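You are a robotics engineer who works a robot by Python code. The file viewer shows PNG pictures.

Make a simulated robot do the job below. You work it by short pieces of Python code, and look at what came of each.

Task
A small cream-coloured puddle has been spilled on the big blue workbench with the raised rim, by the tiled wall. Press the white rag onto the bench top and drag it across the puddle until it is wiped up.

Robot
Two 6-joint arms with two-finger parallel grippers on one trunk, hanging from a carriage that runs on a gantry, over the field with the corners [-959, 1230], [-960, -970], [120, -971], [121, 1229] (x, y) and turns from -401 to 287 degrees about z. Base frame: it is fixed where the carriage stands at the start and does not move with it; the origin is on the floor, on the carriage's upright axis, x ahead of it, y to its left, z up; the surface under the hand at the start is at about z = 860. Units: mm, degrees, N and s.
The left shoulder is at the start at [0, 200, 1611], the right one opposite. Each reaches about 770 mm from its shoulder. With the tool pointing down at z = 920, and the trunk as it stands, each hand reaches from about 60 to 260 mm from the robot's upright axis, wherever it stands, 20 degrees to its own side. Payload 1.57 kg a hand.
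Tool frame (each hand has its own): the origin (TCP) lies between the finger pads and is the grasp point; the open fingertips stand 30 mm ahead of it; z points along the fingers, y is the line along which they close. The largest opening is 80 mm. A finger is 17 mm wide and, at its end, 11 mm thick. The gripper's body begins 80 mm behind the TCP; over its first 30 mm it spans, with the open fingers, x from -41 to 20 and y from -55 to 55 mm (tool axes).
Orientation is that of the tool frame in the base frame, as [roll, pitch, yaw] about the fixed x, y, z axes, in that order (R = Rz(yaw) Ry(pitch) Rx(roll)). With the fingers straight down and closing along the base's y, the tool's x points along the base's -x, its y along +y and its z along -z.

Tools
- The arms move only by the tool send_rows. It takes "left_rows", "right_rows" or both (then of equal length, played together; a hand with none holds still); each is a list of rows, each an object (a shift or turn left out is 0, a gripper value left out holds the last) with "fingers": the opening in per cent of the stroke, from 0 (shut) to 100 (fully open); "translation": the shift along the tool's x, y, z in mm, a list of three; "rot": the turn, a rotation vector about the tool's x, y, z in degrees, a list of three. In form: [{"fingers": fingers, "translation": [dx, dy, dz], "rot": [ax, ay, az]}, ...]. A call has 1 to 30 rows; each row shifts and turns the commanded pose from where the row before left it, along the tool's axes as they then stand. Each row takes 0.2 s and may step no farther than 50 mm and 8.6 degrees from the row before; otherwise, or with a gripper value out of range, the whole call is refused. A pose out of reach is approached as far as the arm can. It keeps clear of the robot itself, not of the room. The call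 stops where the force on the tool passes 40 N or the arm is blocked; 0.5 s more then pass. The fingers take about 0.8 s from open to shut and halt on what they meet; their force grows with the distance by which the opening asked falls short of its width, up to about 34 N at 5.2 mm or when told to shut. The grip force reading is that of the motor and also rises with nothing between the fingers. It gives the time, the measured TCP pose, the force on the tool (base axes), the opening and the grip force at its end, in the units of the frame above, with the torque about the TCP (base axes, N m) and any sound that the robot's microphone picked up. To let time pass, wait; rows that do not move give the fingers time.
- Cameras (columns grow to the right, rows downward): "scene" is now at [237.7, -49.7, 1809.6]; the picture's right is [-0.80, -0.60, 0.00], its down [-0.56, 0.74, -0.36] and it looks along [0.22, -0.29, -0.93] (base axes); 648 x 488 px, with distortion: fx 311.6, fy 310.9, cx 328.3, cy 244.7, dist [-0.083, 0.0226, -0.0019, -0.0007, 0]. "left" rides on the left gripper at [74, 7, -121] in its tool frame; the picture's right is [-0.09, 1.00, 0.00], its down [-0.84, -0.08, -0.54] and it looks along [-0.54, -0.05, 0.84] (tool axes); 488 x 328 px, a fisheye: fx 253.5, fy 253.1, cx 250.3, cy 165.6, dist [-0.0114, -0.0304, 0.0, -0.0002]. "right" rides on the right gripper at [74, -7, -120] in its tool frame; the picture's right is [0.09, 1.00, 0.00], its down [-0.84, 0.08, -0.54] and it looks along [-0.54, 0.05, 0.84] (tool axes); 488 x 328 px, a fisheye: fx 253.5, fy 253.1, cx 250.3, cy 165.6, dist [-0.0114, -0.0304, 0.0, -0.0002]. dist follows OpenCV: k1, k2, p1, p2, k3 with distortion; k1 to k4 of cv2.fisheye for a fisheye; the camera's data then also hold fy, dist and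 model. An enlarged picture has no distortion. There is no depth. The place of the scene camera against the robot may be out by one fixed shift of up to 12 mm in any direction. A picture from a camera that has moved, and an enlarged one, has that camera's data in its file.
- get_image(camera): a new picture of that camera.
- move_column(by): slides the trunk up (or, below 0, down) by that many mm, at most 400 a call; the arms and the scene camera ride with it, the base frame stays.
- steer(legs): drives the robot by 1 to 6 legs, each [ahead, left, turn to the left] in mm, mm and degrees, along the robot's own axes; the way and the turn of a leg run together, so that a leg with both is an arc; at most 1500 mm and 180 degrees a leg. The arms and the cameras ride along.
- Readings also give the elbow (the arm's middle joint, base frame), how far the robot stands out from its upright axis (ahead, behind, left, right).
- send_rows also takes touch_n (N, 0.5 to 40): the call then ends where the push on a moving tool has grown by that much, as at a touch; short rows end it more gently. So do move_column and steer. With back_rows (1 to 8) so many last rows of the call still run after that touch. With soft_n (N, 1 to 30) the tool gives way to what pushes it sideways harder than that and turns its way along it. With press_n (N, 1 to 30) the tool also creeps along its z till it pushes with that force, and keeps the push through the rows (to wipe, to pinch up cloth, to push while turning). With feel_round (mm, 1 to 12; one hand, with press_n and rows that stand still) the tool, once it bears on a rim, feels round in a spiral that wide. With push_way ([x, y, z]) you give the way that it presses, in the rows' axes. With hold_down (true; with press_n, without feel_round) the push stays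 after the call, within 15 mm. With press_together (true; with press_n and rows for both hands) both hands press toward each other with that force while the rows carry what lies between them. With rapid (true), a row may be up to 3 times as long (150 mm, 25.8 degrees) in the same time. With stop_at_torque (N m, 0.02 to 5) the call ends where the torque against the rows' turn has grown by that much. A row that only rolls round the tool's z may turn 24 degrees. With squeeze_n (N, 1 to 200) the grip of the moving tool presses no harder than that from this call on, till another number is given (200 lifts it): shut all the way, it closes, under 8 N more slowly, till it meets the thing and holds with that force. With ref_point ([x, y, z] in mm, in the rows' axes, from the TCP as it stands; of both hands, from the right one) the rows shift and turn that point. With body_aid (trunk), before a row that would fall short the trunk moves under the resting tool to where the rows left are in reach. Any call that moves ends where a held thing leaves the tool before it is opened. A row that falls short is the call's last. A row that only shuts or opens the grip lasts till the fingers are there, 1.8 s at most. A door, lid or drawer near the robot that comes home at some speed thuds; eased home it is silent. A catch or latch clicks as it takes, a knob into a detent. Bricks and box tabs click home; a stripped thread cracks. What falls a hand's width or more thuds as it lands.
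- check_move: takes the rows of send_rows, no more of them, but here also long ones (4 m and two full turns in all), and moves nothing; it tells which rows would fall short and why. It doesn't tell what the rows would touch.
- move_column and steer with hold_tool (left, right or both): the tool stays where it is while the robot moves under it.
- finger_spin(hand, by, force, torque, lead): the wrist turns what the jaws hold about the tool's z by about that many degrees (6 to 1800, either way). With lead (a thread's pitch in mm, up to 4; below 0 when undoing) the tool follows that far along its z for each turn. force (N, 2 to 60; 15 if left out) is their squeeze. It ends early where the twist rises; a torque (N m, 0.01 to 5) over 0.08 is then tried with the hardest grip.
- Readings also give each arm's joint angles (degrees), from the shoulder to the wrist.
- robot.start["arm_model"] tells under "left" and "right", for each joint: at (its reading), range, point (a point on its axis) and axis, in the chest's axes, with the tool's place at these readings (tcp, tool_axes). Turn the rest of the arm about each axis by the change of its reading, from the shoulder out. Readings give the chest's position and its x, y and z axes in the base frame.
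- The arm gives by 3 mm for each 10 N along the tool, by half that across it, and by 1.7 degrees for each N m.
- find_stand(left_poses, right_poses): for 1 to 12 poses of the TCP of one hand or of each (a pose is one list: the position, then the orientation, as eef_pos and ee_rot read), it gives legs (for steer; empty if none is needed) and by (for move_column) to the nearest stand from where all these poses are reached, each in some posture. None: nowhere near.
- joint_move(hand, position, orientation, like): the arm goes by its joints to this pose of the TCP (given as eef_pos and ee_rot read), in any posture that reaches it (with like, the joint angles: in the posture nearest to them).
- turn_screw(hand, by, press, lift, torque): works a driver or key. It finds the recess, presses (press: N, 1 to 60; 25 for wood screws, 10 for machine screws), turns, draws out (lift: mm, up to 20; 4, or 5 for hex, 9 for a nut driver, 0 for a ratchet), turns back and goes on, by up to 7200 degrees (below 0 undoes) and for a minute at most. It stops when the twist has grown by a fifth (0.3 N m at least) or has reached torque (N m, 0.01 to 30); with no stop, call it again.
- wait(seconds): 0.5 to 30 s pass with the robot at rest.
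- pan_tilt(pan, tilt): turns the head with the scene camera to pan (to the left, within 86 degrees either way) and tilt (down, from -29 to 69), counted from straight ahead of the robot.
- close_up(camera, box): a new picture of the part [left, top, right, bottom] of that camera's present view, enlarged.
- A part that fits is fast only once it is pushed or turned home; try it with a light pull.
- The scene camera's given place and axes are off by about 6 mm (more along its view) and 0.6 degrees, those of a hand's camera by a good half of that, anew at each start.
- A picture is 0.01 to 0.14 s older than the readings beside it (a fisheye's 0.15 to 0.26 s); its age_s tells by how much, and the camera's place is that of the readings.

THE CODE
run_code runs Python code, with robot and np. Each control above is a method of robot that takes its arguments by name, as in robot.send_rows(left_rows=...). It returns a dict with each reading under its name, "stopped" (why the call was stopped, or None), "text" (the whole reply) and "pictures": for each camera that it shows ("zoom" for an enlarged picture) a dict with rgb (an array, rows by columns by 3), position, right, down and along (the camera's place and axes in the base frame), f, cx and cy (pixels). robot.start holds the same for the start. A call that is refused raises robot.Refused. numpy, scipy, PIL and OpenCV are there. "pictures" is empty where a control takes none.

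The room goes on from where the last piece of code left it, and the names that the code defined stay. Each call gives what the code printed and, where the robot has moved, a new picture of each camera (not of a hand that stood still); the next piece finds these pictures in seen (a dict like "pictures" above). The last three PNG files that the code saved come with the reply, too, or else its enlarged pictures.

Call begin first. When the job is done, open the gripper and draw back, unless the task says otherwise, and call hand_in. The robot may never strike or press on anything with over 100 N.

Request:
begin()

```text
The code runs in /workdir/runs/start0.
t: 0.0
left_eef_pos: [229.6, 199.4, 1018.9]
left_ee_rot: [179.9, 28.7, -180.0]
left_wrist_force: [-0.1, -0.5, -0.5]
left_torque: [-0.01, 0.01, 0.02]
left_grip_width: 80.1
left_gripper_force: 0.0
left_joint angles: [0.0, -24.0, 0.0, 96.3, 0.0, -43.6, -0.1]
left_elbow: [-92.9, 198.8, 1319.9]
right_eef_pos: [306.7, -457.0, 1020.1]
right_ee_rot: [180.0, 0.0, 180.0]
right_wrist_force: [-0.2, -0.3, 0.6]
right_torque: [0.0, -0.01, -0.01]
right_grip_width: 80.0
right_gripper_force: 0.1
right_joint angles: [40.1, 41.7, 0.0, 13.3, 0.0, -55.0, -40.1]
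right_elbow: [171.4, -342.9, 1405.9]
trunk travel left (down, up): [-610.0, 26.0]
robot x, y, heading: [3.5, 1.3, 0.2]
stands out: [357.0, 149.0, 263.0, 512.0]
chest position: [0.6, 0.1, 1611.4]
chest axes: [[1.0, 0.0, 0.0], [0.0, 1.0, 0.0], [0.0, 0.0, 1.0]]
head pan, tilt: [-52.8, 68.8]
at 0 s; pictures: scene, right, left
```

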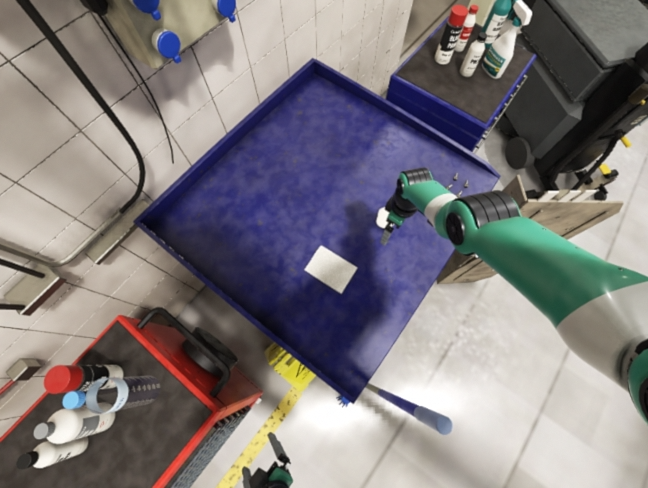

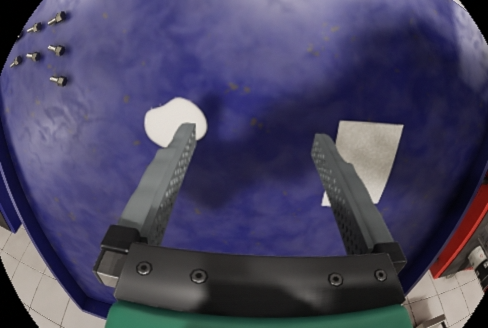

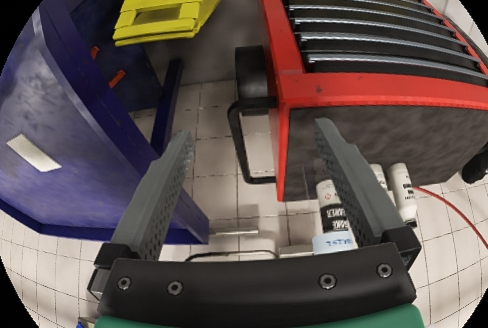

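```python
print(robot.start.keys())
for k,v in robot.start['pictures'].items():
    print(k,{a:(b if a!='rgb' else b.shape) for a,b in v.items()})
print(robot.start['arm_model'])
z=robot.close_up(camera='scene',box=[280,170,440,310])
print({a:(b if a!='rgb' else b.shape) for a,b in z['pictures']['zoom'].items()})
z2=robot.close_up(camera='right',box=[290,90,440,230])
z3=robot.close_up(camera='right',box=[110,70,260,190])
```

```text
dict_keys(['stopped', 'text', 't', 'left_eef_pos', 'left_ee_rot', 'left_wrist_force', 'left_torque', 'left_grip_width', 'left_gripper_force', 'left_joint angles', 'left_elbow', 'right_eef_pos', 'right_ee_rot', 'right_wrist_force', 'right_torque', 'right_grip_width', 'right_gripper_force', 'right_joint angles', 'right_elbow', 'trunk travel left (down, up)', 'robot x, y, heading', 'stands out', 'chest position', 'chest axes', 'head pan, tilt', 'pictures', 'arm_model'])
scene {'position': array([ 237.7,  -49.7, 1809.6]), 'right': array([-0.7967, -0.6043,  0.    ]), 'down': array([-0.5633,  0.7426, -0.3624]), 'along': array([ 0.219 , -0.2887, -0.932 ]), 'f': 311.6, 'cx': 328.3, 'cy': 244.7, 'fy': 310.9, 'dist': array([-0.083 ,  0.0226, -0.0019, -0.0007,  0.    ]), 'model': 'radial', 'age_s': 0.027, 'rgb': (488, 648, 3)}
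right {'position': array([ 233.5, -464.2, 1139.7]), 'right': array([-9.260e-02,  9.957e-01,  1.000e-04]), 'down': array([0.8367, 0.0778, 0.5421]), 'along': array([ 0.5397,  0.0503, -0.8403]), 'f': 253.5, 'cx': 250.3, 'cy': 165.6, 'fy': 253.1, 'dist': array([-0.0114, -0.0304,  0.    , -0.0002]), 'model': 'fisheye', 'age_s': 0.203, 'rgb': (328, 488, 3)}
left {'position': array([ 107. ,  205.5, 1089.9]), 'right': array([0.0798, 0.9958, 0.0437]), 'down': array([ 0.4732, -0.0764,  0.8776]), 'along': array([ 0.8773, -0.0493, -0.4774]), 'f': 253.5, 'cx': 250.3, 'cy': 165.6, 'fy': 253.1, 'dist': array([-0.0114, -0.0304,  0.    , -0.0002]), 'model': 'fisheye', 'age_s': 0.247, 'rgb': (328, 488, 3)}
{'left': {'at': [0.03, -23.98, 0.0, 96.27, 0.02, -43.57, -0.05], 'range': [[-107.0, 107.0], [-66.0, 124.0], [0.0, 0.0], [2.0, 147.0], [-164.0, 164.0], [-55.0, 115.0], [-172.0, 172.0]], 'point': [[0.0, 199.6, 95.2], [0.0, 199.6, 0.0], [-36.9, 199.6, -83.0], [-92.6, 199.5, -290.3], [-31.1, 199.6, -345.0], [121.2, 199.6, -393.7], [154.8, 199.6, -455.1]], 'axis': [[0.0, 0.0, 1.0], [0.0005, -1.0, 0.0], [0.0, 0.0, 0.0], [0.0005, -1.0, 0.0], [-0.9526, -0.0005, 0.3043], [0.0006, -1.0, 0.0003], [-0.4805, 0.0, 0.877]], 'slides': [False, False, False, False, False, False, False], 'tcp': [229.3, 199.6, -591.0], 'tool_axes': [[-0.877, 0.0003, -0.4805], [0.0002, 1.0, 0.0002], [0.4805, 0.0, -0.877]]}, 'right': {'at': [40.07, 41.72, 0.0, 13.29, 0.0, -55.0, -40.07], 'range': [[-107.0, 107.0], [-66.0, 124.0], [0.0, 0.0], [2.0, 147.0], [-164.0, 164.0], [-55.0, 115.0], [-172.0, 172.0]], 'point': [[0.0, -199.6, 95.2], [0.0, -199.6, 0.0], [46.3, -238.5, -67.8], [173.3, -345.4, -203.8], [205.8, -372.7, -274.3], [306.1, -457.0, -366.0], [306.1, -457.1, -436.0]], 'axis': [[0.0, 0.0, -1.0], [-0.6438, -0.7652, 0.0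], [0.0, 0.0, 0.0], [-0.6438, -0.7652, 0.0], [0.6269, -0.5274, -0.5735], [-0.6437, -0.7653, 0.0001], [0.0, -0.0001, -1.0]], 'slides': [False, False, False, False, False, False, False], 'tcp': [306.1, -457.1, -591.0], 'tool_axes': [[-1.0, 0.0, 0.0], [0.0, 1.0, -0.0001], [0.0, -0.0001, -1.0]]}}
{'position': array([ 237.7,  -49.7, 1809.6]), 'right': array([-0.7967, -0.6043,  0.    ]), 'down': array([-0.5633,  0.7426, -0.3624]), 'along': array([ 0.219 , -0.2887, -0.932 ]), 'f': 1067.1, 'cx': 212.8, 'cy': 259.7, 'age_s': 0.027, 'rgb': (488, 648, 3)}
at 0 s; pictures: 002_zoom.png, 003_zoom.png, 004_zoom.png
```

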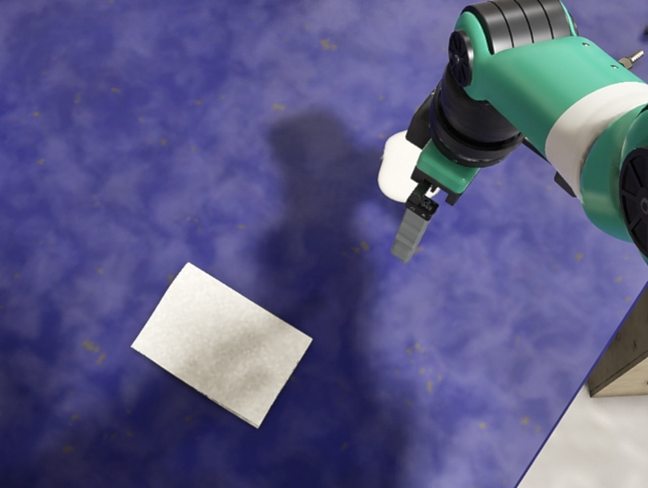

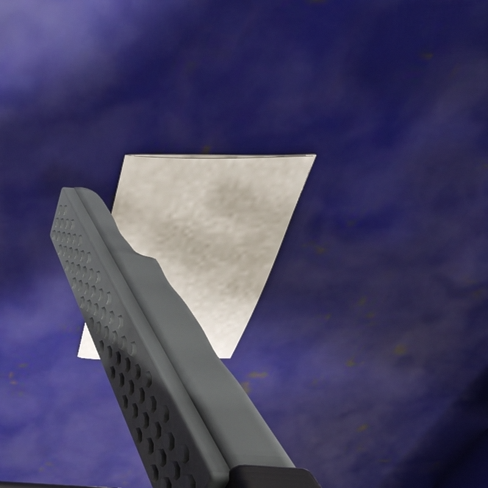

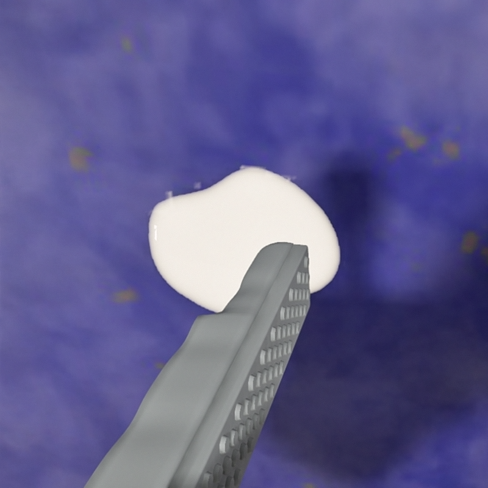

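```python
import cv2
from scipy.spatial.transform import Rotation as Rot
from PIL import Image
def ray(p,u,v):
    m=p.get('model'); f=p['f']; fy=p.get('fy',f)
    K=np.array([[f,0,p['cx']],[0,fy,p['cy']],[0,0,1.]])
    pt=np.array([[[u,v]]],float)
    if m=='fisheye': x,y=cv2.fisheye.undistortPoints(pt,K,np.array(p['dist'],float))[0,0]
    elif m=='radial': x,y=cv2.undistortPoints(pt,K,np.array(p['dist'],float))[0,0]
    else: x,y=(u-p['cx'])/f,(v-p['cy'])/fy
    d=x*np.array(p['right'])+y*np.array(p['down'])+np.array(p['along'])
    return np.array(p['position'],float),d/np.linalg.norm(d)
def onz(p,u,v,z):
    o,d=ray(p,u,v); return o+d*(z-o[2])/d[2]
def tri(rs):
    A=np.zeros((3,3));b=np.zeros(3)
    for o,d in rs:
        M=np.eye(3)-np.outer(d,d);A+=M;b+=M@o
    x=np.linalg.solve(A,b)
    return x,[np.linalg.norm(np.cross(x-o,d)) for o,d in rs]
def proj(p,X):
    X=np.atleast_2d(np.array(X,float))-p['position']
    c=np.stack([X@p['right'],X@p['down'],X@p['along']],1)
    m=p.get('model'); f=p['f']; fy=p.get('fy',f)
    K=np.array([[f,0,p['cx']],[0,fy,p['cy']],[0,0,1.]])
    if m=='fisheye': return cv2.fisheye.projectPoints(c[None],np.zeros(3),np.zeros(3),K,np.array(p['dist'],float))[0][0]
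    if m=='radial': return cv2.projectPoints(c,np.zeros(3),np.zeros(3),K,np.array(p['dist'],float))[0][:,0]
    return np.stack([f*c[:,0]/c[:,2]+p['cx'],fy*c[:,1]/c[:,2]+p['cy']],1)
np.set_printoptions(precision=1,suppress=True)
S=z['pictures']['zoom'];R1=z2['pictures']['zoom'];R2=z3['pictures']['zoom']
sc=[(189,263),(312,339),(259,428),(132,347)]
for s in sc: print(onz(S,*s,860))
rc=[(78,357),(125,155),(316,155),(231,358)]
for s in rc: print(onz(R1,*s,860))
for a,b in zip(sc,rc): print(tri([ray(S,*a),ray(R1,*b)]))
for s in [(150,230),(165,200),(250,168),(340,255),(310,292),(215,310)]: print('p',onz(R2,*s,860))
P=robot.start['pictures']['scene']
for s in [(137,220),(314,60),(499,177),(354,401)]: print('c',onz(P,*s,860),onz(P,*s,900))
```

```text
[ 476.9 -327.4  860. ]
[ 339.8 -336.6  860. ]
[ 329.5 -239.5  860. ]
[ 468.  -229.6  860. ]
[ 475.4 -331.9  860. ]
[ 337.5 -342.6  860. ]
[ 328.4 -244.7  860. ]
[ 467.1 -233.5  860. ]
(array([ 478.7, -329.4,  855.2]), [np.float64(0.7714574393590153), np.float64(0.7714574393590425)])
(array([ 340.6, -339. ,  851.8]), [np.float64(0.05834376365893423), np.float64(0.05834376365900136)])
(array([ 330.1, -240.6,  854.7]), [np.float64(0.06653502573536252), np.float64(0.06653502573530412)])
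(array([ 469.3, -230.5,  856.6]), [np.float64(0.5513235306036965), np.float64(0.5513235306036937)])
p [ 357.9 -585.9  860. ]
p [ 343.8 -577.6  860. ]
p [ 326.9 -541.3  860. ]
p [ 362.  -504.9  860. ]
p [ 381.3 -518.4  860. ]
p [ 394.6 -562.   860. ]
c [1045.7  -15.   860. ] [1011.6  -16.5  900. ]
c [ 1037.7 -1000.9   860. ] [1004.  -960.8  900. ]
c [ 121.4 -936.6  860. ] [ 126.3 -899.3  900. ]
c [120.1 -13.5 860. ] [125. -15. 900.]
at 0 s; pictures: none, as the robot has not moved
```

```python
poses=[[404,-285,880,180,0,180],[360,-548,880,180,0,180],[360,-650,880,180,0,180],[404,-285,1000,180,0,180],[360,-650,980,180,0,180],[300,-548,880,180,0,180],[430,-548,880,180,0,180]]
r=robot.find_stand(right_poses=poses); print(r['text'])
r=robot.check_move(right_rows=[{'translation':[-60,170,0]},{'translation':[0,0,100]},{'translation':[0,0,40]}]); print(r['text'])
```

```text
legs: None
by: None
right hand would fall short: row 1, 2, 3 (row 1: joint 3 at its end (1 is at the shoulder); short by 158.0 mm and 0.0 degrees; no clear posture reaches the last pose from here; with body_aid the robot looks for a place from which the rows are in reach)
at 0 s; pictures: scene
```

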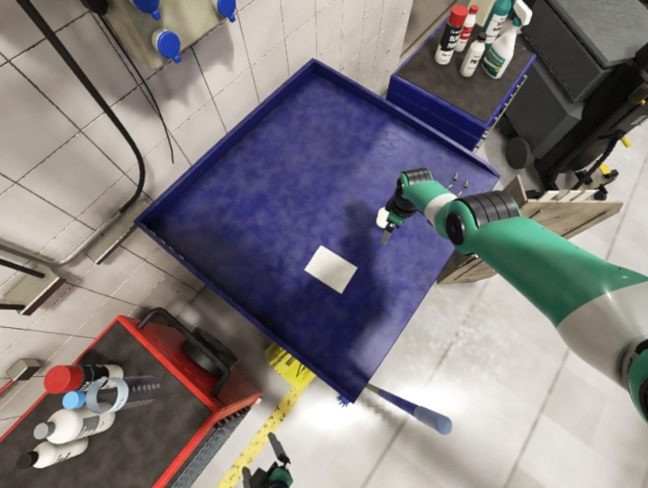

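```python
from scipy.optimize import least_squares
AM=robot.start['arm_model']
def fk(hand,q):
    m=AM[hand]; R=np.eye(3); t=np.zeros(3); pts=[]
    for i in range(7):
        ax=np.array(m['axis'][i],float); p=np.array(m['point'][i],float)
        pts.append(R@p+t)
        if np.linalg.norm(ax)<.5: continue
        Ri=Rot.from_rotvec(ax/np.linalg.norm(ax)*np.radians(q[i]-m['at'][i])).as_matrix()
        t=t+R@(p-Ri@p); R=R@Ri
    return R@np.array(m['tcp'])+t, R@np.array(m['tool_axes']).T, pts
idx=[0,1,3,4,5,6]
def ik(hand,p,Rt,q0):
    rg=np.array(AM[hand]['range'])[idx]
    def f(x):
        q=np.zeros(7);q[idx]=x
        a,b,_=fk(hand,q)
        return np.r_[a-p,200*Rot.from_matrix(b@Rt.T).as_rotvec()]
    x0=np.clip(np.array(q0,float)[idx],rg[:,0]+.01,rg[:,1]-.01)
    s=least_squares(f,x0,bounds=(rg[:,0],rg[:,1]))
    q=np.zeros(7);q[idx]=s.x
    return q,np.linalg.norm(s.fun)
Rd=Rot.from_euler('xyz',[180,0,180],degrees=True).as_matrix()
print(fk('right',AM['right']['at'])[:2])
for dz in [-760,-730,-700,-650,-600,-550,-500,-450,-400,-300]:
    s=''
    for r_ in range(100,651,50):
        q,e=ik('right',np.array([r_,-199.6,dz]),Rd,[0,10,0,40,0,-50,0])
        q2,e2=ik('right',np.array([r_,-199.6,dz]),Rd,[0,10,0,60,160,70,160])
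        s+=f" {r_}:{'A' if e<1 else '-'}{'B' if e2<1 else '-'}"
    print(dz,s)
```

```text
(array([ 306.1, -457.1, -591. ]), array([[-1.,  0.,  0.],
       [ 0.,  1., -0.],
       [ 0., -0., -1.]]))
-760  100:-- 150:-- 200:-- 250:-- 300:-- 350:-- 400:-- 450:-- 500:-- 550:-- 600:-- 650:--
-730  100:A- 150:A- 200:A- 250:-- 300:-- 350:-- 400:-- 450:-- 500:-- 550:-- 600:-- 650:--
-700  100:A- 150:A- 200:A- 250:A- 300:-- 350:-- 400:-- 450:-- 500:-- 550:-- 600:-- 650:--
-650  100:-- 150:-- 200:-- 250:-- 300:-- 350:-- 400:-- 450:-- 500:-- 550:-- 600:-- 650:--
-600  100:-- 150:-- 200:-- 250:-- 300:-- 350:-- 400:-- 450:-- 500:-- 550:-- 600:-- 650:--
-550  100:-- 150:-- 200:-- 250:-- 300:-- 350:-- 400:-- 450:-- 500:-- 550:-- 600:-- 650:--
-500  100:-- 150:-- 200:-- 250:-- 300:-- 350:-- 400:-- 450:-- 500:-- 550:-- 600:-- 650:--
-450  100:-- 150:-- 200:-- 250:-- 300:-- 350:-- 400:-- 450:-- 500:-- 550:-- 600:-- 650:--
-400  100:-- 150:-- 200:-- 250:-- 300:-- 350:-- 400:-- 450:-- 500:-- 550:-- 600:-- 650:--
-300  100:-- 150:-- 200:-- 250:-- 300:-- 350:-- 400:-- 450:-- 500:-- 550:-- 600:-- 650:--
at 0 s; pictures: none, as the robot has not moved
```

```python
for tilt in [0,10,20,30]:
    Rt=Rot.from_euler('xyz',[180,tilt,180],degrees=True).as_matrix()
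    print('tilt',tilt,Rt[:,2])
    for dz in [-740,-720,-700,-680,-660,-640,-620,-600,-560,-520]:
        ok=[]
        q=[0,10,0,40,0,-40,0]
        for r_ in range(40,651,15):
            q_,e=ik('right',np.array([r_,-199.6,dz]),Rt,[0,0,0,50,0,-40,0])
            if e<1: ok.append(r_)
        print('  ',dz,(min(ok),max(ok),len(ok)) if ok else None)
```

```text
tilt 0 [ 0.  0. -1.]
   -740 (40, 160, 9)
   -720 (40, 220, 13)
   -700 (40, 250, 15)
   -680 (40, 295, 7)
   -660 (40, 325, 3)
   -640 None
   -620 (370, 370, 1)
   -600 None
   -560 None
   -520 None
tilt 10 [ 0.2  0.  -1. ]
   -740 (40, 190, 11)
   -720 (40, 250, 15)
   -700 (40, 295, 18)
   -680 (40, 325, 20)
   -660 (40, 355, 22)
   -640 (40, 385, 12)
   -620 (40, 400, 6)
   -600 (40, 415, 3)
   -560 (460, 460, 1)
   -520 None
tilt 20 [ 0.3  0.  -0.9]
   -740 (40, 190, 11)
   -720 (40, 265, 16)
   -700 (40, 310, 19)
   -680 (40, 340, 21)
   -660 (40, 370, 23)
   -640 (40, 400, 25)
   -620 (40, 430, 27)
   -600 (40, 445, 19)
   -560 (40, 490, 10)
   -520 (40, 520, 4)
tilt 30 [ 0.5  0.  -0.9]
   -740 None
   -720 (40, 250, 15)
   -700 (40, 310, 19)
   -680 (40, 355, 22)
   -660 (40, 385, 24)
   -640 (40, 415, 26)
   -620 (40, 445, 28)
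   -600 (40, 460, 29)
   -560 (40, 505, 32)
   -520 (40, 535, 16)
at 0 s; pictures: none, as the robot has not moved
```

```python
views={}
for pan in [-86,0,60]:
    r=robot.pan_tilt(pan=pan,tilt=69)
    p=robot.get_image(camera='scene')['pictures']['scene']
    views[pan]=p
    print(pan,p['position'],p['along'])
    Image.fromarray(p['rgb']).resize((972,732),Image.LANCZOS).save(f'v{pan}.png')
```

```text
-86 [ 204.3  -62.3 1809.6] [ 0.  -0.4 -0.9]
0 [ 262.4    0.  1809.6] [ 0.4  0.  -0.9]
60 [ 231.1   54.  1809.6] [ 0.2  0.3 -0.9]
at 5 s; pictures: scene, v-86.png, v0.png, v60.png
```

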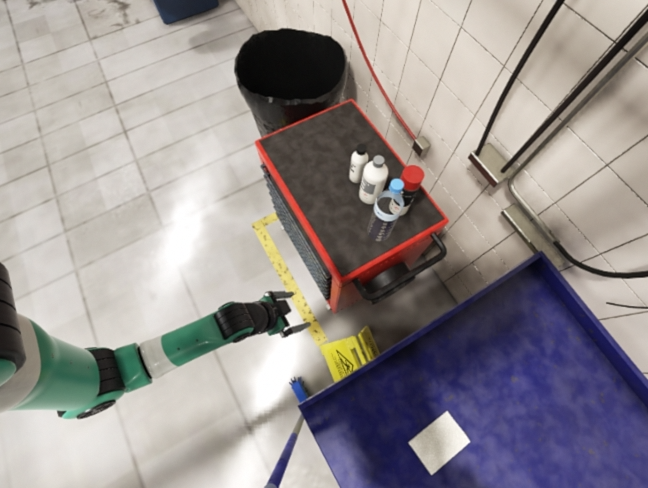

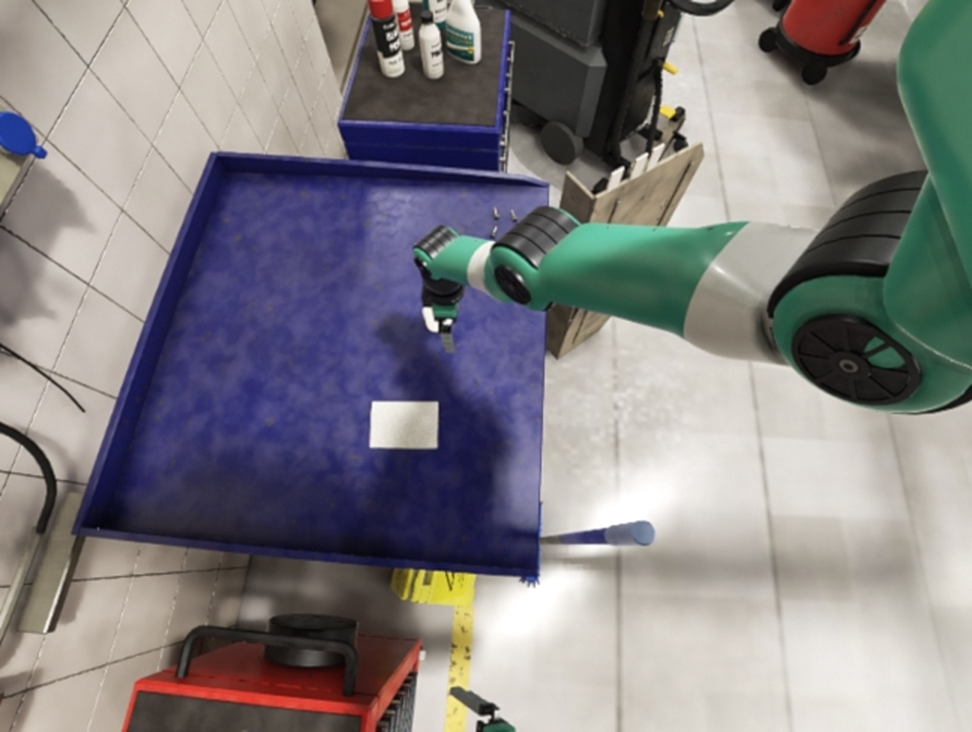

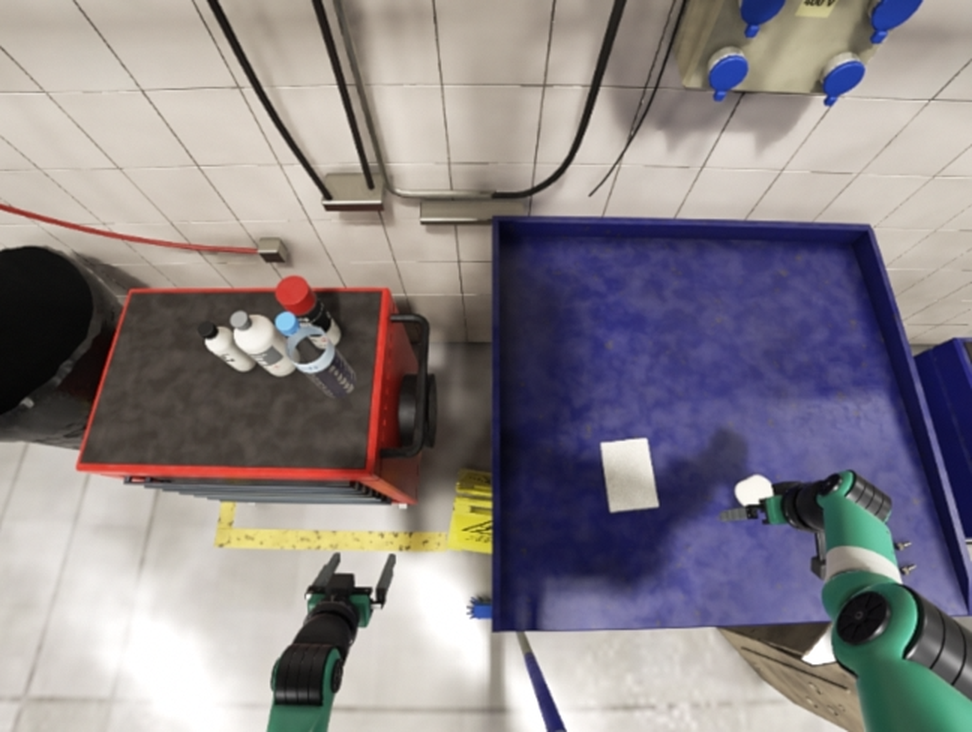

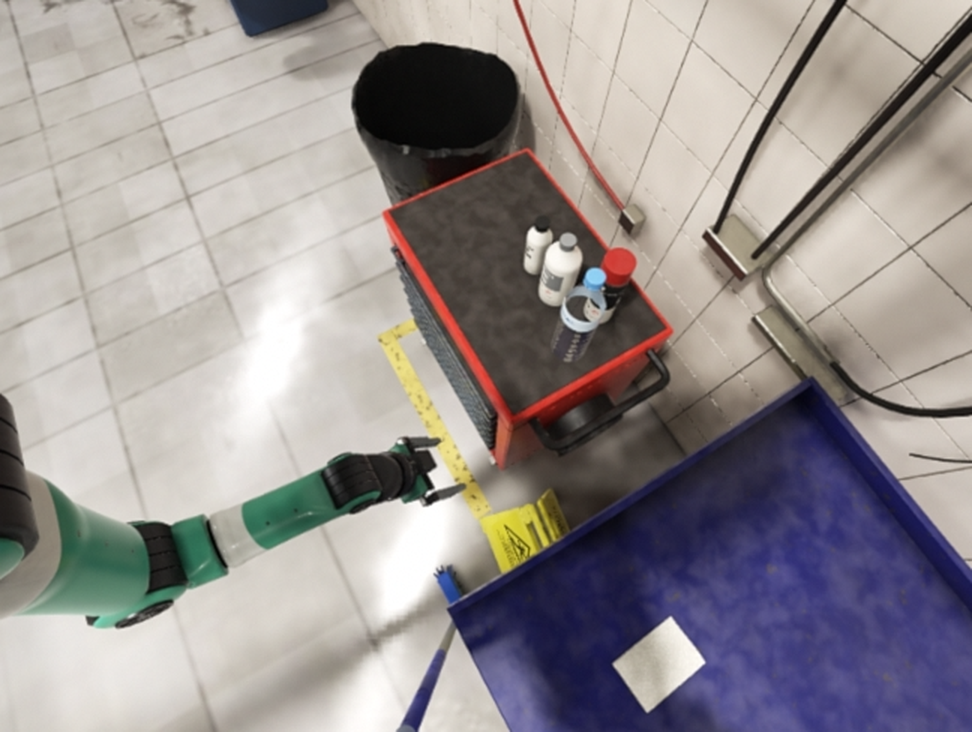

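```python
P0=robot.start['pictures']['scene']
print('broom top',tri([ray(P0,444,426),ray(views[-86],644/1.5,533/1.5)]))
print('broom foot',onz(views[0],520/1.5,625/1.5,60),onz(views[-86],535/1.5,540/1.5,60))
print('front-left corner',tri([ray(P0,354,401),ray(views[-86],538/1.5,576/1.5),ray(views[0],492/1.5,631/1.5),ray(views[60],448/1.5,606/1.5)]))
print('back-left corner',tri([ray(P0,137,220),ray(views[-86],77/1.5,529/1.5),ray(views[0],493/1.5,217/1.5),ray(views[60],810/1.5,378/1.5)]))
print('cart corner',tri([ray(views[0],368/1.5,471/1.5),ray(views[60],512/1.5,420/1.5),ray(P0,222,411)]))
for zz in [900,1000,1100,1200,1300]:
    print(zz,onz(views[0],555/1.5,725/1.5,zz),onz(views[60],408/1.5,725/1.5,zz),onz(views[-86],644/1.5,533/1.5,zz))
robot.pan_tilt(pan=-60,tilt=69)
```

```text
broom top (array([  42.8,  -83.4, 1288.6]), [np.float64(1.7374495953183258), np.float64(1.7374495953183098)])
broom foot [  4.6 -93.7  60. ] [ 54.7 -92.1  60. ]
front-left corner (array([ 99.3,  -5.1, 749.4]), [np.float64(8.143685576465872), np.float64(5.47842080533332), np.float64(7.084267076039291), np.float64(7.640290592293696)])
back-left corner (array([1075.9,   -9.4,  813.7]), [np.float64(8.08593948553184), np.float64(9.856264590822999), np.float64(8.822854250501043), np.float64(14.31468297675791)])
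cart corner (array([429.8, 296.5, 658.5]), [np.float64(10.17377988598908), np.float64(5.747839107315616), np.float64(4.808801868343321)])
900 [ -27.6 -105.1  900. ] [ -35.8 -127.3  900. ] [ -76.8 -102.   900. ]
1000 [   4.2  -93.6 1000. ] [  -6.4 -107.4 1000. ] [ -45.9  -97.7 1000. ]
1100 [  36.1  -82.  1100. ] [  22.9  -87.5 1100. ] [ -15.   -93.3 1100. ]
1200 [  68.   -70.5 1200. ] [  52.2  -67.5 1200. ] [  15.9  -88.9 1200. ]
1300 [  99.9  -58.9 1300. ] [  81.6  -47.6 1300. ] [  46.8  -84.6 1300. ]
at 7 s; pictures: scene
```

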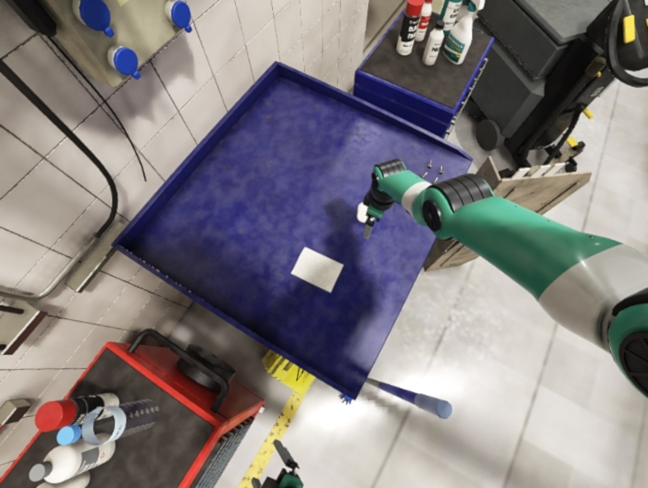

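```python
last={}
def upd(r):
    last.update({k:v for k,v in r.items() if k not in('pictures','text')}); return r
upd(robot.wait(seconds=0.5))
def pose(h):
    return np.array(last[h+'_eef_pos'],float),Rot.from_euler('xyz',last[h+'_ee_rot'],degrees=True).as_matrix()
def rows_for(h,poses,step=40,astep=7,fingers=None,start=None):
    p,R=start if start else pose(h); rows=[]
    for p2,R2 in poses:
        p2=np.array(p2,float); R2=R if R2 is None else R2
        rv=Rot.from_matrix(R.T@R2).as_rotvec()
        n=max(1,int(np.ceil(max(np.linalg.norm(p2-p)/step,np.degrees(np.linalg.norm(rv))/astep))))
        d=(p2-p)/n
        for i in range(n):
            row={'translation':[float(a) for a in R.T@d],'rot':[float(a) for a in np.degrees(rv/n)]}
            if fingers is not None: row['fingers']=fingers
            rows.append(row); R=R@Rot.from_rotvec(rv/n).as_matrix()
        p=p2
    return rows
def show(r,h='right'):
    upd(r)
    print('stopped:',r['stopped'],'| t',r['t'],'| pos',r[h+'_eef_pos'],'rot',r[h+'_ee_rot'],'F',r[h+'_wrist_force'],'T',r[h+'_torque'],'w',r[h+'_grip_width'],'gf',r[h+'_gripper_force'],'q',r[h+'_joint angles'])
def chest():
    return np.array(last['chest position'],float),np.array(last['chest axes'],float).T
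c,C=chest()
q0=np.array(last['left_joint angles']);q1=np.array([0,42,0,45,0,-45,0.])
ps=[]
for s in np.linspace(0,1,8)[1:]:
    a,b,pts=fk('left',q0+(q1-q0)*s); ps.append((c+C@a,Rot.from_matrix(C@b).as_matrix())); print(ps[-1][0],c+pts[3])
rows=rows_for('left',ps)
print(len(rows),robot.check_move(left_rows=rows)['text'])
```

```text
[ 288.7  199.6 1020.8] [ -43.3  199.6 1309.9]
[ 348.4  199.6 1029.6] [   6.7  199.6 1306.7]
[ 407.5  199.6 1047. ] [  56.5  199.6 1311.9]
[ 464.6  199.6 1072.7] [ 104.8  199.6 1325.1]
[ 518.5  199.6 1106.5] [ 150.3  199.6 1346. ]
[ 567.9  199.6 1147.8] [ 191.8  199.6 1374.1]
[ 611.6  199.6 1195.7] [ 228.1  199.6 1408.7]
14 every row is in reach
at 8 s; pictures: scene
```

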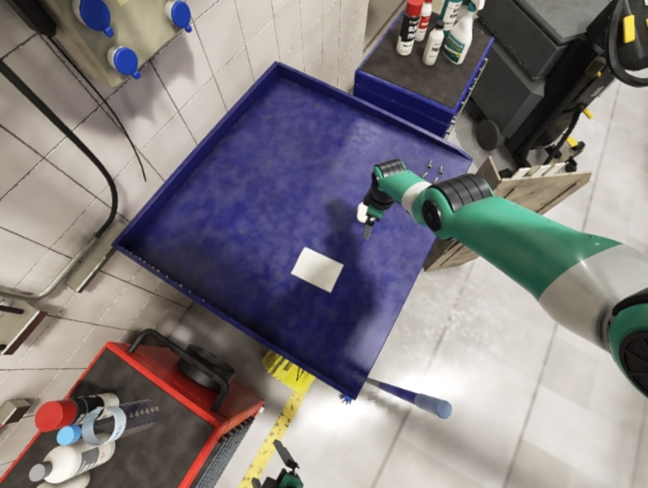

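```python
L0=robot.start['pictures']['left']
print('cart corner',tri([ray(views[0],368/1.5,471/1.5),ray(L0,279,101)]))
print('cart back corner',tri([ray(views[0],389/1.5,289/1.5),ray(L0,279,201)]))
print('bench back-left',tri([ray(views[0],493/1.5,217/1.5),ray(L0,209,243)]))
print('bottle',tri([ray(views[0],310/1.5,348/1.5),ray(L0,333,250)]))
```

```text
cart corner (array([409.2, 251.2, 816.4]), [np.float64(12.178433162598479), np.float64(12.17843316259842)])
cart back corner (array([852.3, 250.6, 818.5]), [np.float64(3.0792561791658546), np.float64(3.079256179165625)])
bench back-left (array([993.1,  -3.6, 912.1]), [np.float64(3.177618962056879), np.float64(3.177618962056801)])
bottle (array([ 605.7,  335.8, 1023.7]), [np.float64(2.799166596124189), np.float64(2.799166596124368)])
at 8 s; pictures: none, as the robot has not moved
```

```python
r=robot.send_rows(left_rows=rows); show(r,'left'); print(r['left_elbow'],r['chest position'],r['right_eef_pos'],r['right_elbow'])
```

```text
stopped: None | t 11.3 | pos [610.3, 200.1, 1197.5] rot [-179.9, 42.0, 179.9] F [0.1, -0.5, 0.5] T [0.0, -0.04, -0.01] w 80.1 gf 0.1 q [0.0, 41.6, 0.0, 46.2, 0.2, -45.8, -0.2]
[228.6, 200.2, 1409.9] [0.6, 0.1, 1611.3] [306.6, -457.0, 1020.0] [171.4, -342.9, 1405.9]
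at 11 s; pictures: scene, left
```

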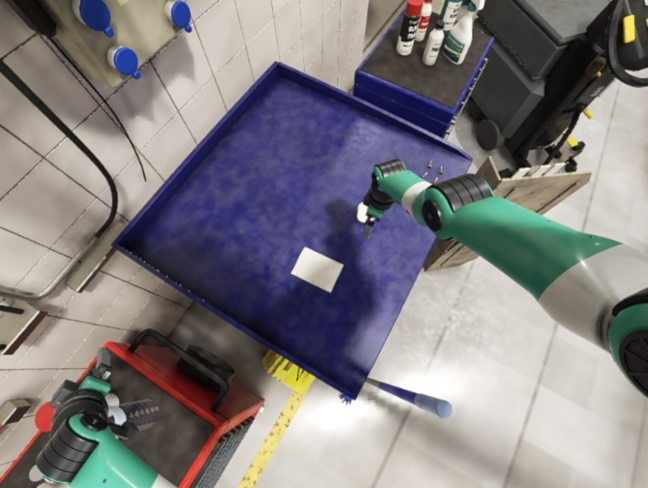

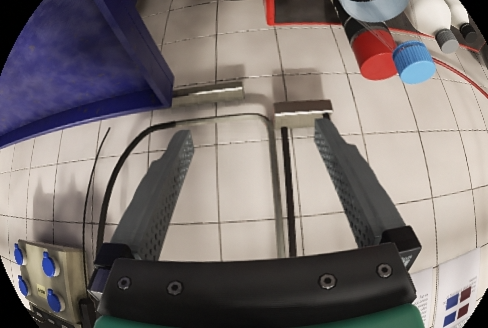

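```python
r=robot.steer(legs=[[110,-288,0]]); show(r); print(r['robot x, y, heading'],r['chest position'],r['left_eef_pos'],r['left_elbow'])
if r['stopped'] is None:
    r=robot.steer(legs=[[0,0,35]]); show(r); print(r['robot x, y, heading'],r['chest position'],r['left_eef_pos'],r['left_elbow'])
robot.pan_tilt(pan=-70,tilt=69)
```

```text
stopped: None | t 13.5 | pos [417.0, -746.3, 1020.0] rot [180.0, 0.0, 180.0] F [-0.1, 0.1, -0.1] T [-0.03, -0.01, 0.01] w 80.0 gf 0.1 q [40.1, 41.7, 0.0, 13.3, 0.0, -55.1, -40.1]
[108.5, -292.0, 0.1] [110.4, -290.8, 1611.0] [720.8, -91.1, 1196.8] [337.2, -90.1, 1405.9]
stopped: None | t 15.7 | pos [622.0, -488.5, 1019.0] rot [-179.9, 0.0, -145.0] F [0.2, 1.0, 0.5] T [-0.02, -0.01, 0.01] w 80.0 gf 0.1 q [40.1, 41.7, 0.0, 13.4, 0.0, -55.0, -40.0]
[110.1, -290.7, 35.1] [110.3, -290.6, 1611.1] [494.8, 223.2, 1197.1] [179.0, 2.9, 1406.8]
at 17 s; pictures: scene, right, left
```

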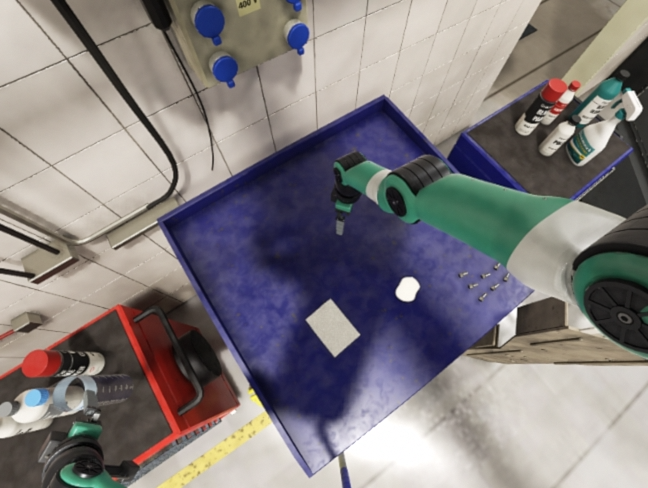

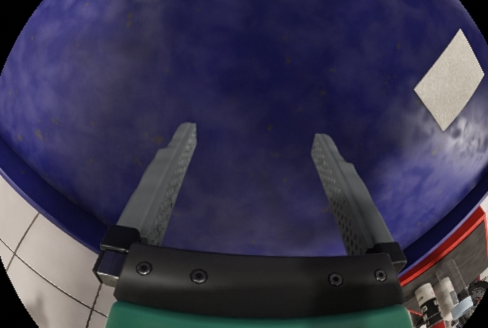

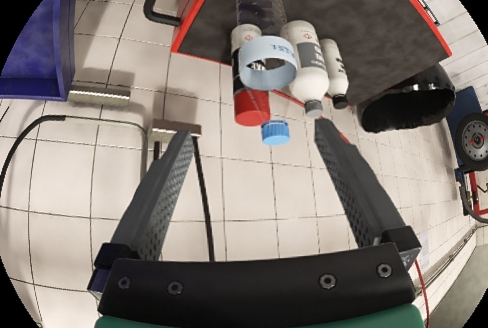

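```python
ref=robot.close_up(camera='scene',box=[290,250,450,370])['pictures']['zoom']
refP=robot.close_up(camera='scene',box=[367,259,447,319])['pictures']['zoom']
refR=robot.close_up(camera='right',box=[398,25,488,135])['pictures']['zoom']
for p,nm in [(ref,'all'),(refP,'puddle')]:
    g=p['rgb'].astype(int); m=((g[...,0]>130)&(g[...,1]>130)).astype(np.uint8)
    cs,_=cv2.findContours(m,cv2.RETR_EXTERNAL,cv2.CHAIN_APPROX_NONE)
    for c_ in cs:
        if cv2.contourArea(c_)<200: continue
        W=np.array([onz(p,u,v,856) for u,v in c_[::3,0]])
        print(nm,W.min(0),W.max(0),cv2.minAreaRect(W[:,:2].astype(np.float32)))
```

```text
all [ 104.7 -500.1  856. ] [ 116.1 -473.5  856. ] ((110.39269256591797, -486.78076171875), (26.550920486450195, 11.334633827209473), 89.88617706298828)
all [ 206.  -353.9  856. ] [ 255.8 -297.8  856. ] ((236.00169372558594, -330.4247741699219), (57.51817321777344, 32.98530960083008), 55.04177474975586)
all [ 329.7 -335.7  856. ] [ 477.7 -228.2  856. ] ((404.0841064453125, -281.5152893066406), (142.06784057617188, 100.16832733154297), 4.23714017868042)
all [ 327.9 -582.6  856. ] [ 398.9 -499.7  856. ] ((363.4488220214844, -542.2266235351562), (60.89448547363281, 82.74811553955078), 23.048057556152344)
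puddle [ 327.6 -582.5  856. ] [ 398.7 -499.5  856. ] ((363.0633850097656, -542.2649536132812), (61.9160041809082, 82.60604858398438), 24.1180362701416)
at 17 s; pictures: 026_zoom.png, 027_zoom.png, 028_zoom.png
```

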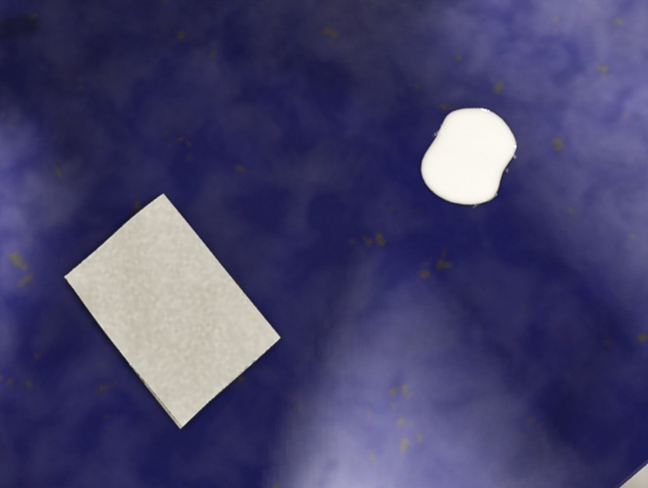

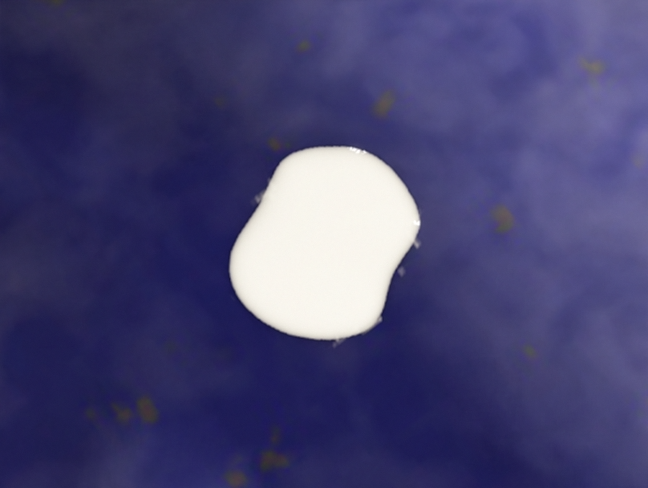

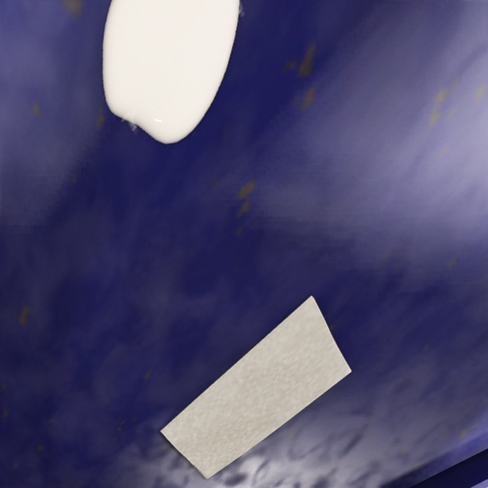

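```python
r=robot.move_column(by=20); show(r); print(r['chest position'])
def Rz_down(yaw,tilt=0): return Rot.from_euler('xyz',[180,tilt,yaw],degrees=True).as_matrix()
def ikw(h,p,R,q0=None):
    c,C=chest(); return ik(h,C.T@(np.array(p,float)-c),C.T@R,last[h+'_joint angles'] if q0 is None else q0)
def jpath(h,q1,n=10):
    c,C=chest(); q0=np.array(last[h+'_joint angles']); ps=[]
    for s in np.linspace(0,1,n+1)[1:]:
        a,b,pts=fk(h,q0+(q1-q0)*s); ps.append((c+C@a,Rot.from_matrix(C@b).as_matrix()))
    return ps
print(last['chest axes'])
RW=Rz_down(-90)
q1,e=ikw('right',[400,-298,932],RW); print(q1,e)
for p in [[363,-540,932],[355,-630,932],[320,-630,932],[400,-630,932]]: print(p,ikw('right',p,RW,q1))
ps=jpath('right',q1,10)
for p,R in ps: print(p,R[:,2])
rows=rows_for('right',ps)
print(len(rows),robot.check_move(right_rows=rows)['text'])
```

```text
stopped: None | t 17.9 | pos [620.4, -489.0, 1040.3] rot [180.0, -0.1, -145.0] F [0.6, 0.8, -0.2] T [0.0, 0.0, -0.03] w 80.0 gf 0.0 q [40.1, 42.0, 0.0, 12.7, 0.0, -54.9, -40.1]
[110.7, -290.4, 1629.8]
[[0.8191, 0.5737, 0.0], [-0.5737, 0.8191, 0.0], [0.0, 0.0, 1.0]]
[ -6.7   8.3   0.   41.2   0.  -49.5 -48.3] 3.197448578919016e-13
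[363, -540, 932] (array([  67. ,   -7.3,    0. ,   60.3,    0. ,  -53. , -122. ]), np.float64(1.84857537790511e-13))
[355, -630, 932] (array([  88.6,    4.4,    0. ,   46.8,    0. ,  -51.2, -143.6]), np.float64(2.1915021313815063e-13))
[320, -630, 932] (array([  96.7,    0.1,    0. ,   52.2,    0. ,  -52.4, -151.7]), np.float64(2.5871773106338685e-13))
[400, -630, 932] (array([  80.2,   12.6,    0. ,   34.5,    0. ,  -47.1, -135.2]), np.float64(1.291292273226601e-13))
[ 610.8 -456.7 1024.4] [-0. -0. -1.]
[ 595.3 -426.3 1010.6] [-0. -0. -1.]
[ 576.9 -398.5  997.6] [-0. -0. -1.]
[ 555.8 -373.7  985.5] [-0. -0. -1.]
[ 532.6 -352.2  974.2] [-0. -0. -1.]
[ 507.6 -334.1  963.8] [-0. -0. -1.]
[ 481.3 -319.5  954.4] [-0. -0. -1.]
[ 454.4 -308.7  945.9] [-0. -0. -1.]
[ 427.1 -301.5  938.5] [-0. -0. -1.]
[ 400. -298.  932.] [-0. -0. -1.]
10 right hand would fall short: row 2 (row 2: the arm is stretched; short by 12.0 mm and 2.0 degrees; another posture of the arm reaches the last pose; with body_aid the robot looks for a place from which the rows are in reach)
at 18 s; pictures: scene, right, left
```

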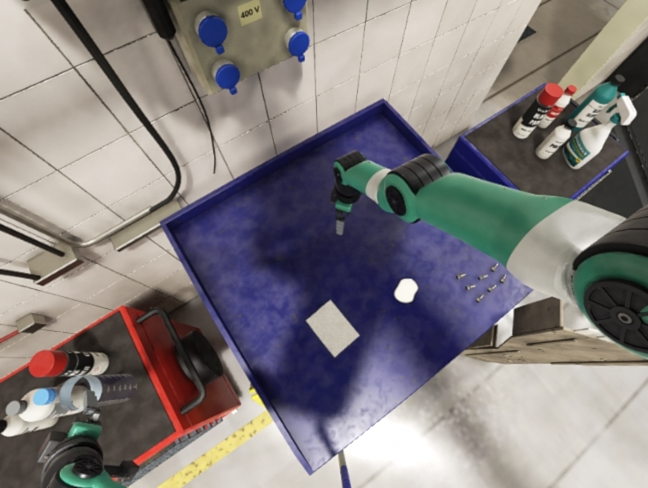

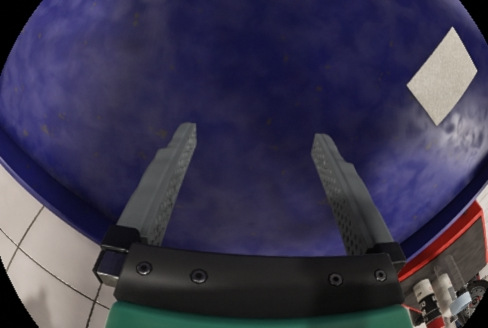

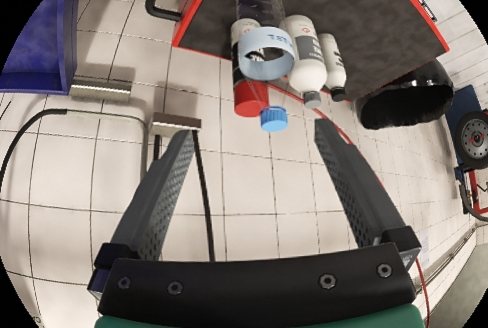

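```python
def jpath2(h,qs,n=6):
    c,C=chest(); q0=np.array(last[h+'_joint angles']); ps=[]
    for q1 in qs:
        q1=np.array(q1,float)
        for s in np.linspace(0,1,n+1)[1:]:
            a,b,pts=fk(h,q0+(q1-q0)*s); ps.append((c+C@a,Rot.from_matrix(C@b).as_matrix()))
        q0=q1
    return ps
ps=jpath2('right',[[25,24,0,40,0,-49,-44],q1],6)
rows=rows_for('right',ps)
print([p for p,R in ps])
t=robot.check_move(right_rows=rows)['text']; print(len(rows),t)
if 'every row' in t:
    r=robot.send_rows(right_rows=rows); show(r); print(r['chest position'])
```

```text
[array([ 627.5, -472. , 1032.3]), array([ 630.5, -454.3, 1026.7]), array([ 632.1, -436.4, 1022.3]), array([ 632.1, -418.5, 1019.1]), array([ 630.6, -400.6, 1017.1]), array([ 627.6, -382.9, 1016.3]), array([ 592.9, -353.4,  999.1]), array([ 555.7, -329.8,  983.1]), array([ 516.9, -312.5,  968.4]), array([ 477.4, -301.4,  954.9]), array([ 438.2, -296.7,  942.8]), array([ 400., -298.,  932.])]
17 right hand would fall short: row 1 (row 1: the arm is stretched; short by 11.0 mm and 2.0 degrees; another posture of the arm reaches the last pose; with body_aid the robot looks for a place from which the rows are in reach)
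at 18 s; pictures: scene
```

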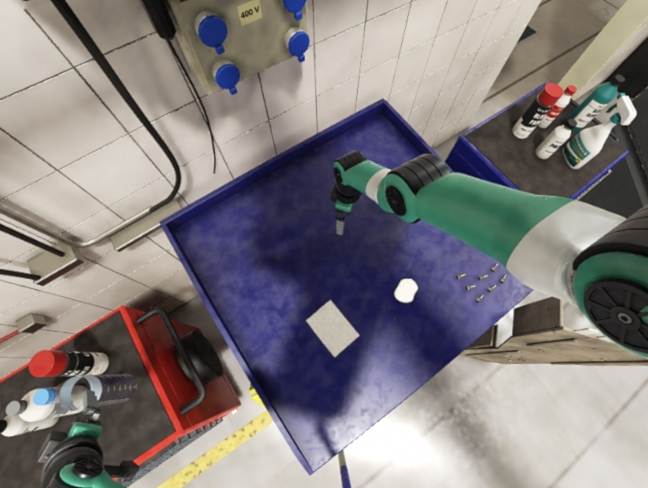

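```python
c,C=chest(); a,b,pts=fk('right',last['right_joint angles']); print(c+C@a,last['right_eef_pos'])
ps=jpath2('right',[[38,28,0,35,0,-52,-41]],1)+jpath2('right',[[38,28,0,35,0,-52,-41],[15,17,0,43,0,-52,-45],q1],4)[4:]
rows=rows_for('right',ps,step=45)
print([p for p,R in ps])
t=robot.check_move(right_rows=rows)['text']; print(len(rows),t)
if 'every row' in t:
    r=robot.send_rows(right_rows=rows); show(r); print(r['chest position'])
```

```text
[ 622.9 -489.3 1039. ] [620.4, -489.0, 1040.3]
[array([ 633.6, -475.3, 1020.7]), array([ 616.8, -435. , 1009.7]), array([ 595.7, -398.5,  999.3]), array([ 571.1, -366. ,  989.7]), array([ 543.5, -338. ,  980.7]), array([ 508.3, -319.3,  967. ]), array([ 472. , -306.4,  954.3]), array([ 435.7, -299.3,  942.6]), array([ 400., -298.,  932.])]
10 every row is in reach
stopped: None | t 20.5 | pos [401.8, -296.7, 930.9] rot [-179.7, 0.0, -90.1] F [-0.3, -0.3, 0.7] T [-0.03, 0.0, -0.01] w 80.0 gf 0.0 q [-6.5, 9.7, 0.0, 38.3, -0.4, -47.9, -48.2]
[108.7, -289.4, 1630.5]
at 20 s; pictures: scene, right
```

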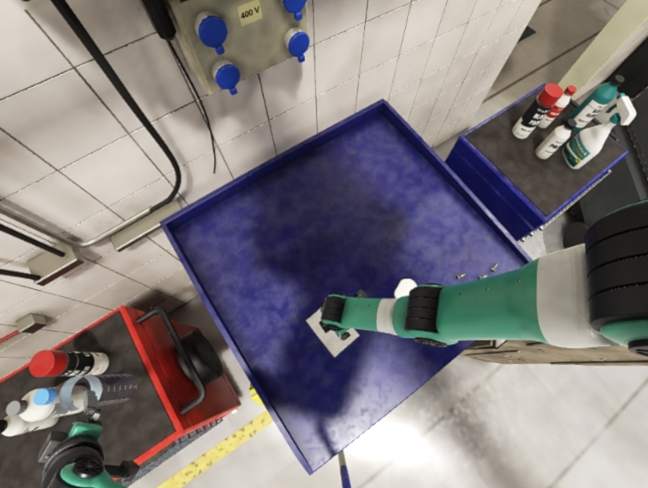

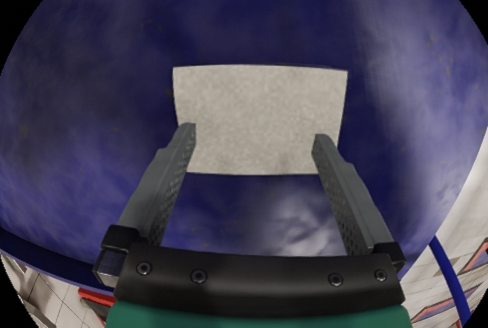

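```python
H=seen['right']
cs_now=[(173.5,67),(347.5,71),(338,174),(186,173)]
for s in cs_now: print(onz(H,*s,856))
print(tri([ray(H,173.5,67),ray(R1,125,155)]),tri([ray(H,347.5,71),ray(R1,78,357)]))
print(tri([ray(H,347.5,71),ray(R1,125,155)]),tri([ray(H,173.5,67),ray(R1,78,357)]))
zz=robot.close_up(camera='right',box=[160,50,360,190])
zz=robot.close_up(camera='right',box=[290,50,370,110])
```

```text
[ 466.4 -332.2  856. ]
[ 328.8 -343.3  856. ]
[ 312.4 -244.7  856. ]
[ 458.1 -232.1  856. ]
(array([ 450.7, -290.1,  713.9]), [np.float64(58.112336235935544), np.float64(58.11233623593544)]) (array([ 379.7, -371.1,  970. ]), [np.float64(12.26150393065688), np.float64(12.261503930656989)])
(array([ 334.2, -345.6,  868.4]), [np.float64(0.6439173790862232), np.float64(0.6439173790862704)]) (array([ 461.3, -337.6,  875.5]), [np.float64(1.7886195620091088), np.float64(1.7886195620092016)])
at 20 s; pictures: 037_zoom.png, 038_zoom.png
```

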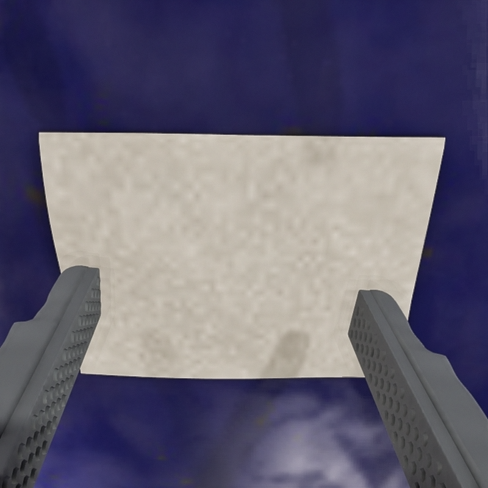

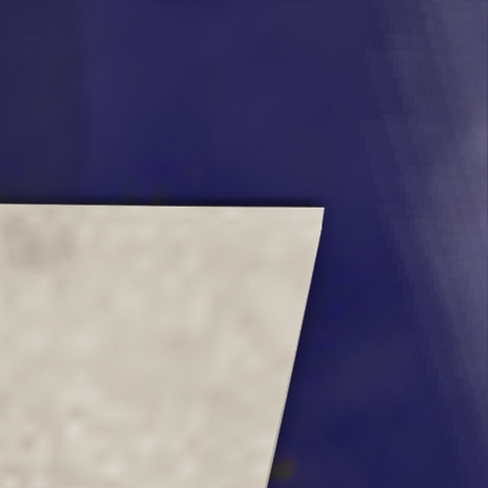

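```python
RW=Rz_down(-88)
r=robot.send_rows(right_rows=rows_for('right',[([396,-302,933],RW)],fingers=55)+[{'fingers':55}]*3); show(r)
r=robot.move_column(by=-22,touch_n=3); show(r); print(r['chest position'])
r=robot.move_column(by=-22,touch_n=2.5); show(r); print(r['chest position'])
```

```text
stopped: None | t 21.3 | pos [395.0, -302.0, 933.9] rot [179.8, 0.1, -88.0] F [-0.5, 0.6, -0.5] T [-0.02, 0.04, 0.0] w 44.1 gf 0.1 q [-5.9, 7.0, 0.0, 43.2, 0.4, -50.2, -51.3]
stopped: None | t 23.3 | pos [395.8, -301.3, 911.5] rot [179.8, 0.1, -88.0] F [0.1, -0.8, -0.9] T [0.0, -0.02, 0.0] w 44.1 gf 0.1 q [-6.0, 7.5, 0.0, 42.0, 0.4, -49.5, -51.2]
[109.9, -288.9, 1610.1]
stopped: the force on the tool changed by as much as was asked; the commanded pose is now the measured one | t 25.3 | pos [396.5, -302.2, 893.4] rot [179.8, 0.1, -88.0] F [-0.3, 0.9, 2.4] T [-0.01, -0.06, 0.02] w 44.1 gf 0.0 q [-5.9, 7.2, 0.0, 42.8, 0.3, -50.0, -51.3]
[107.9, -289.5, 1591.9]
at 25 s; pictures: scene, right, left
```

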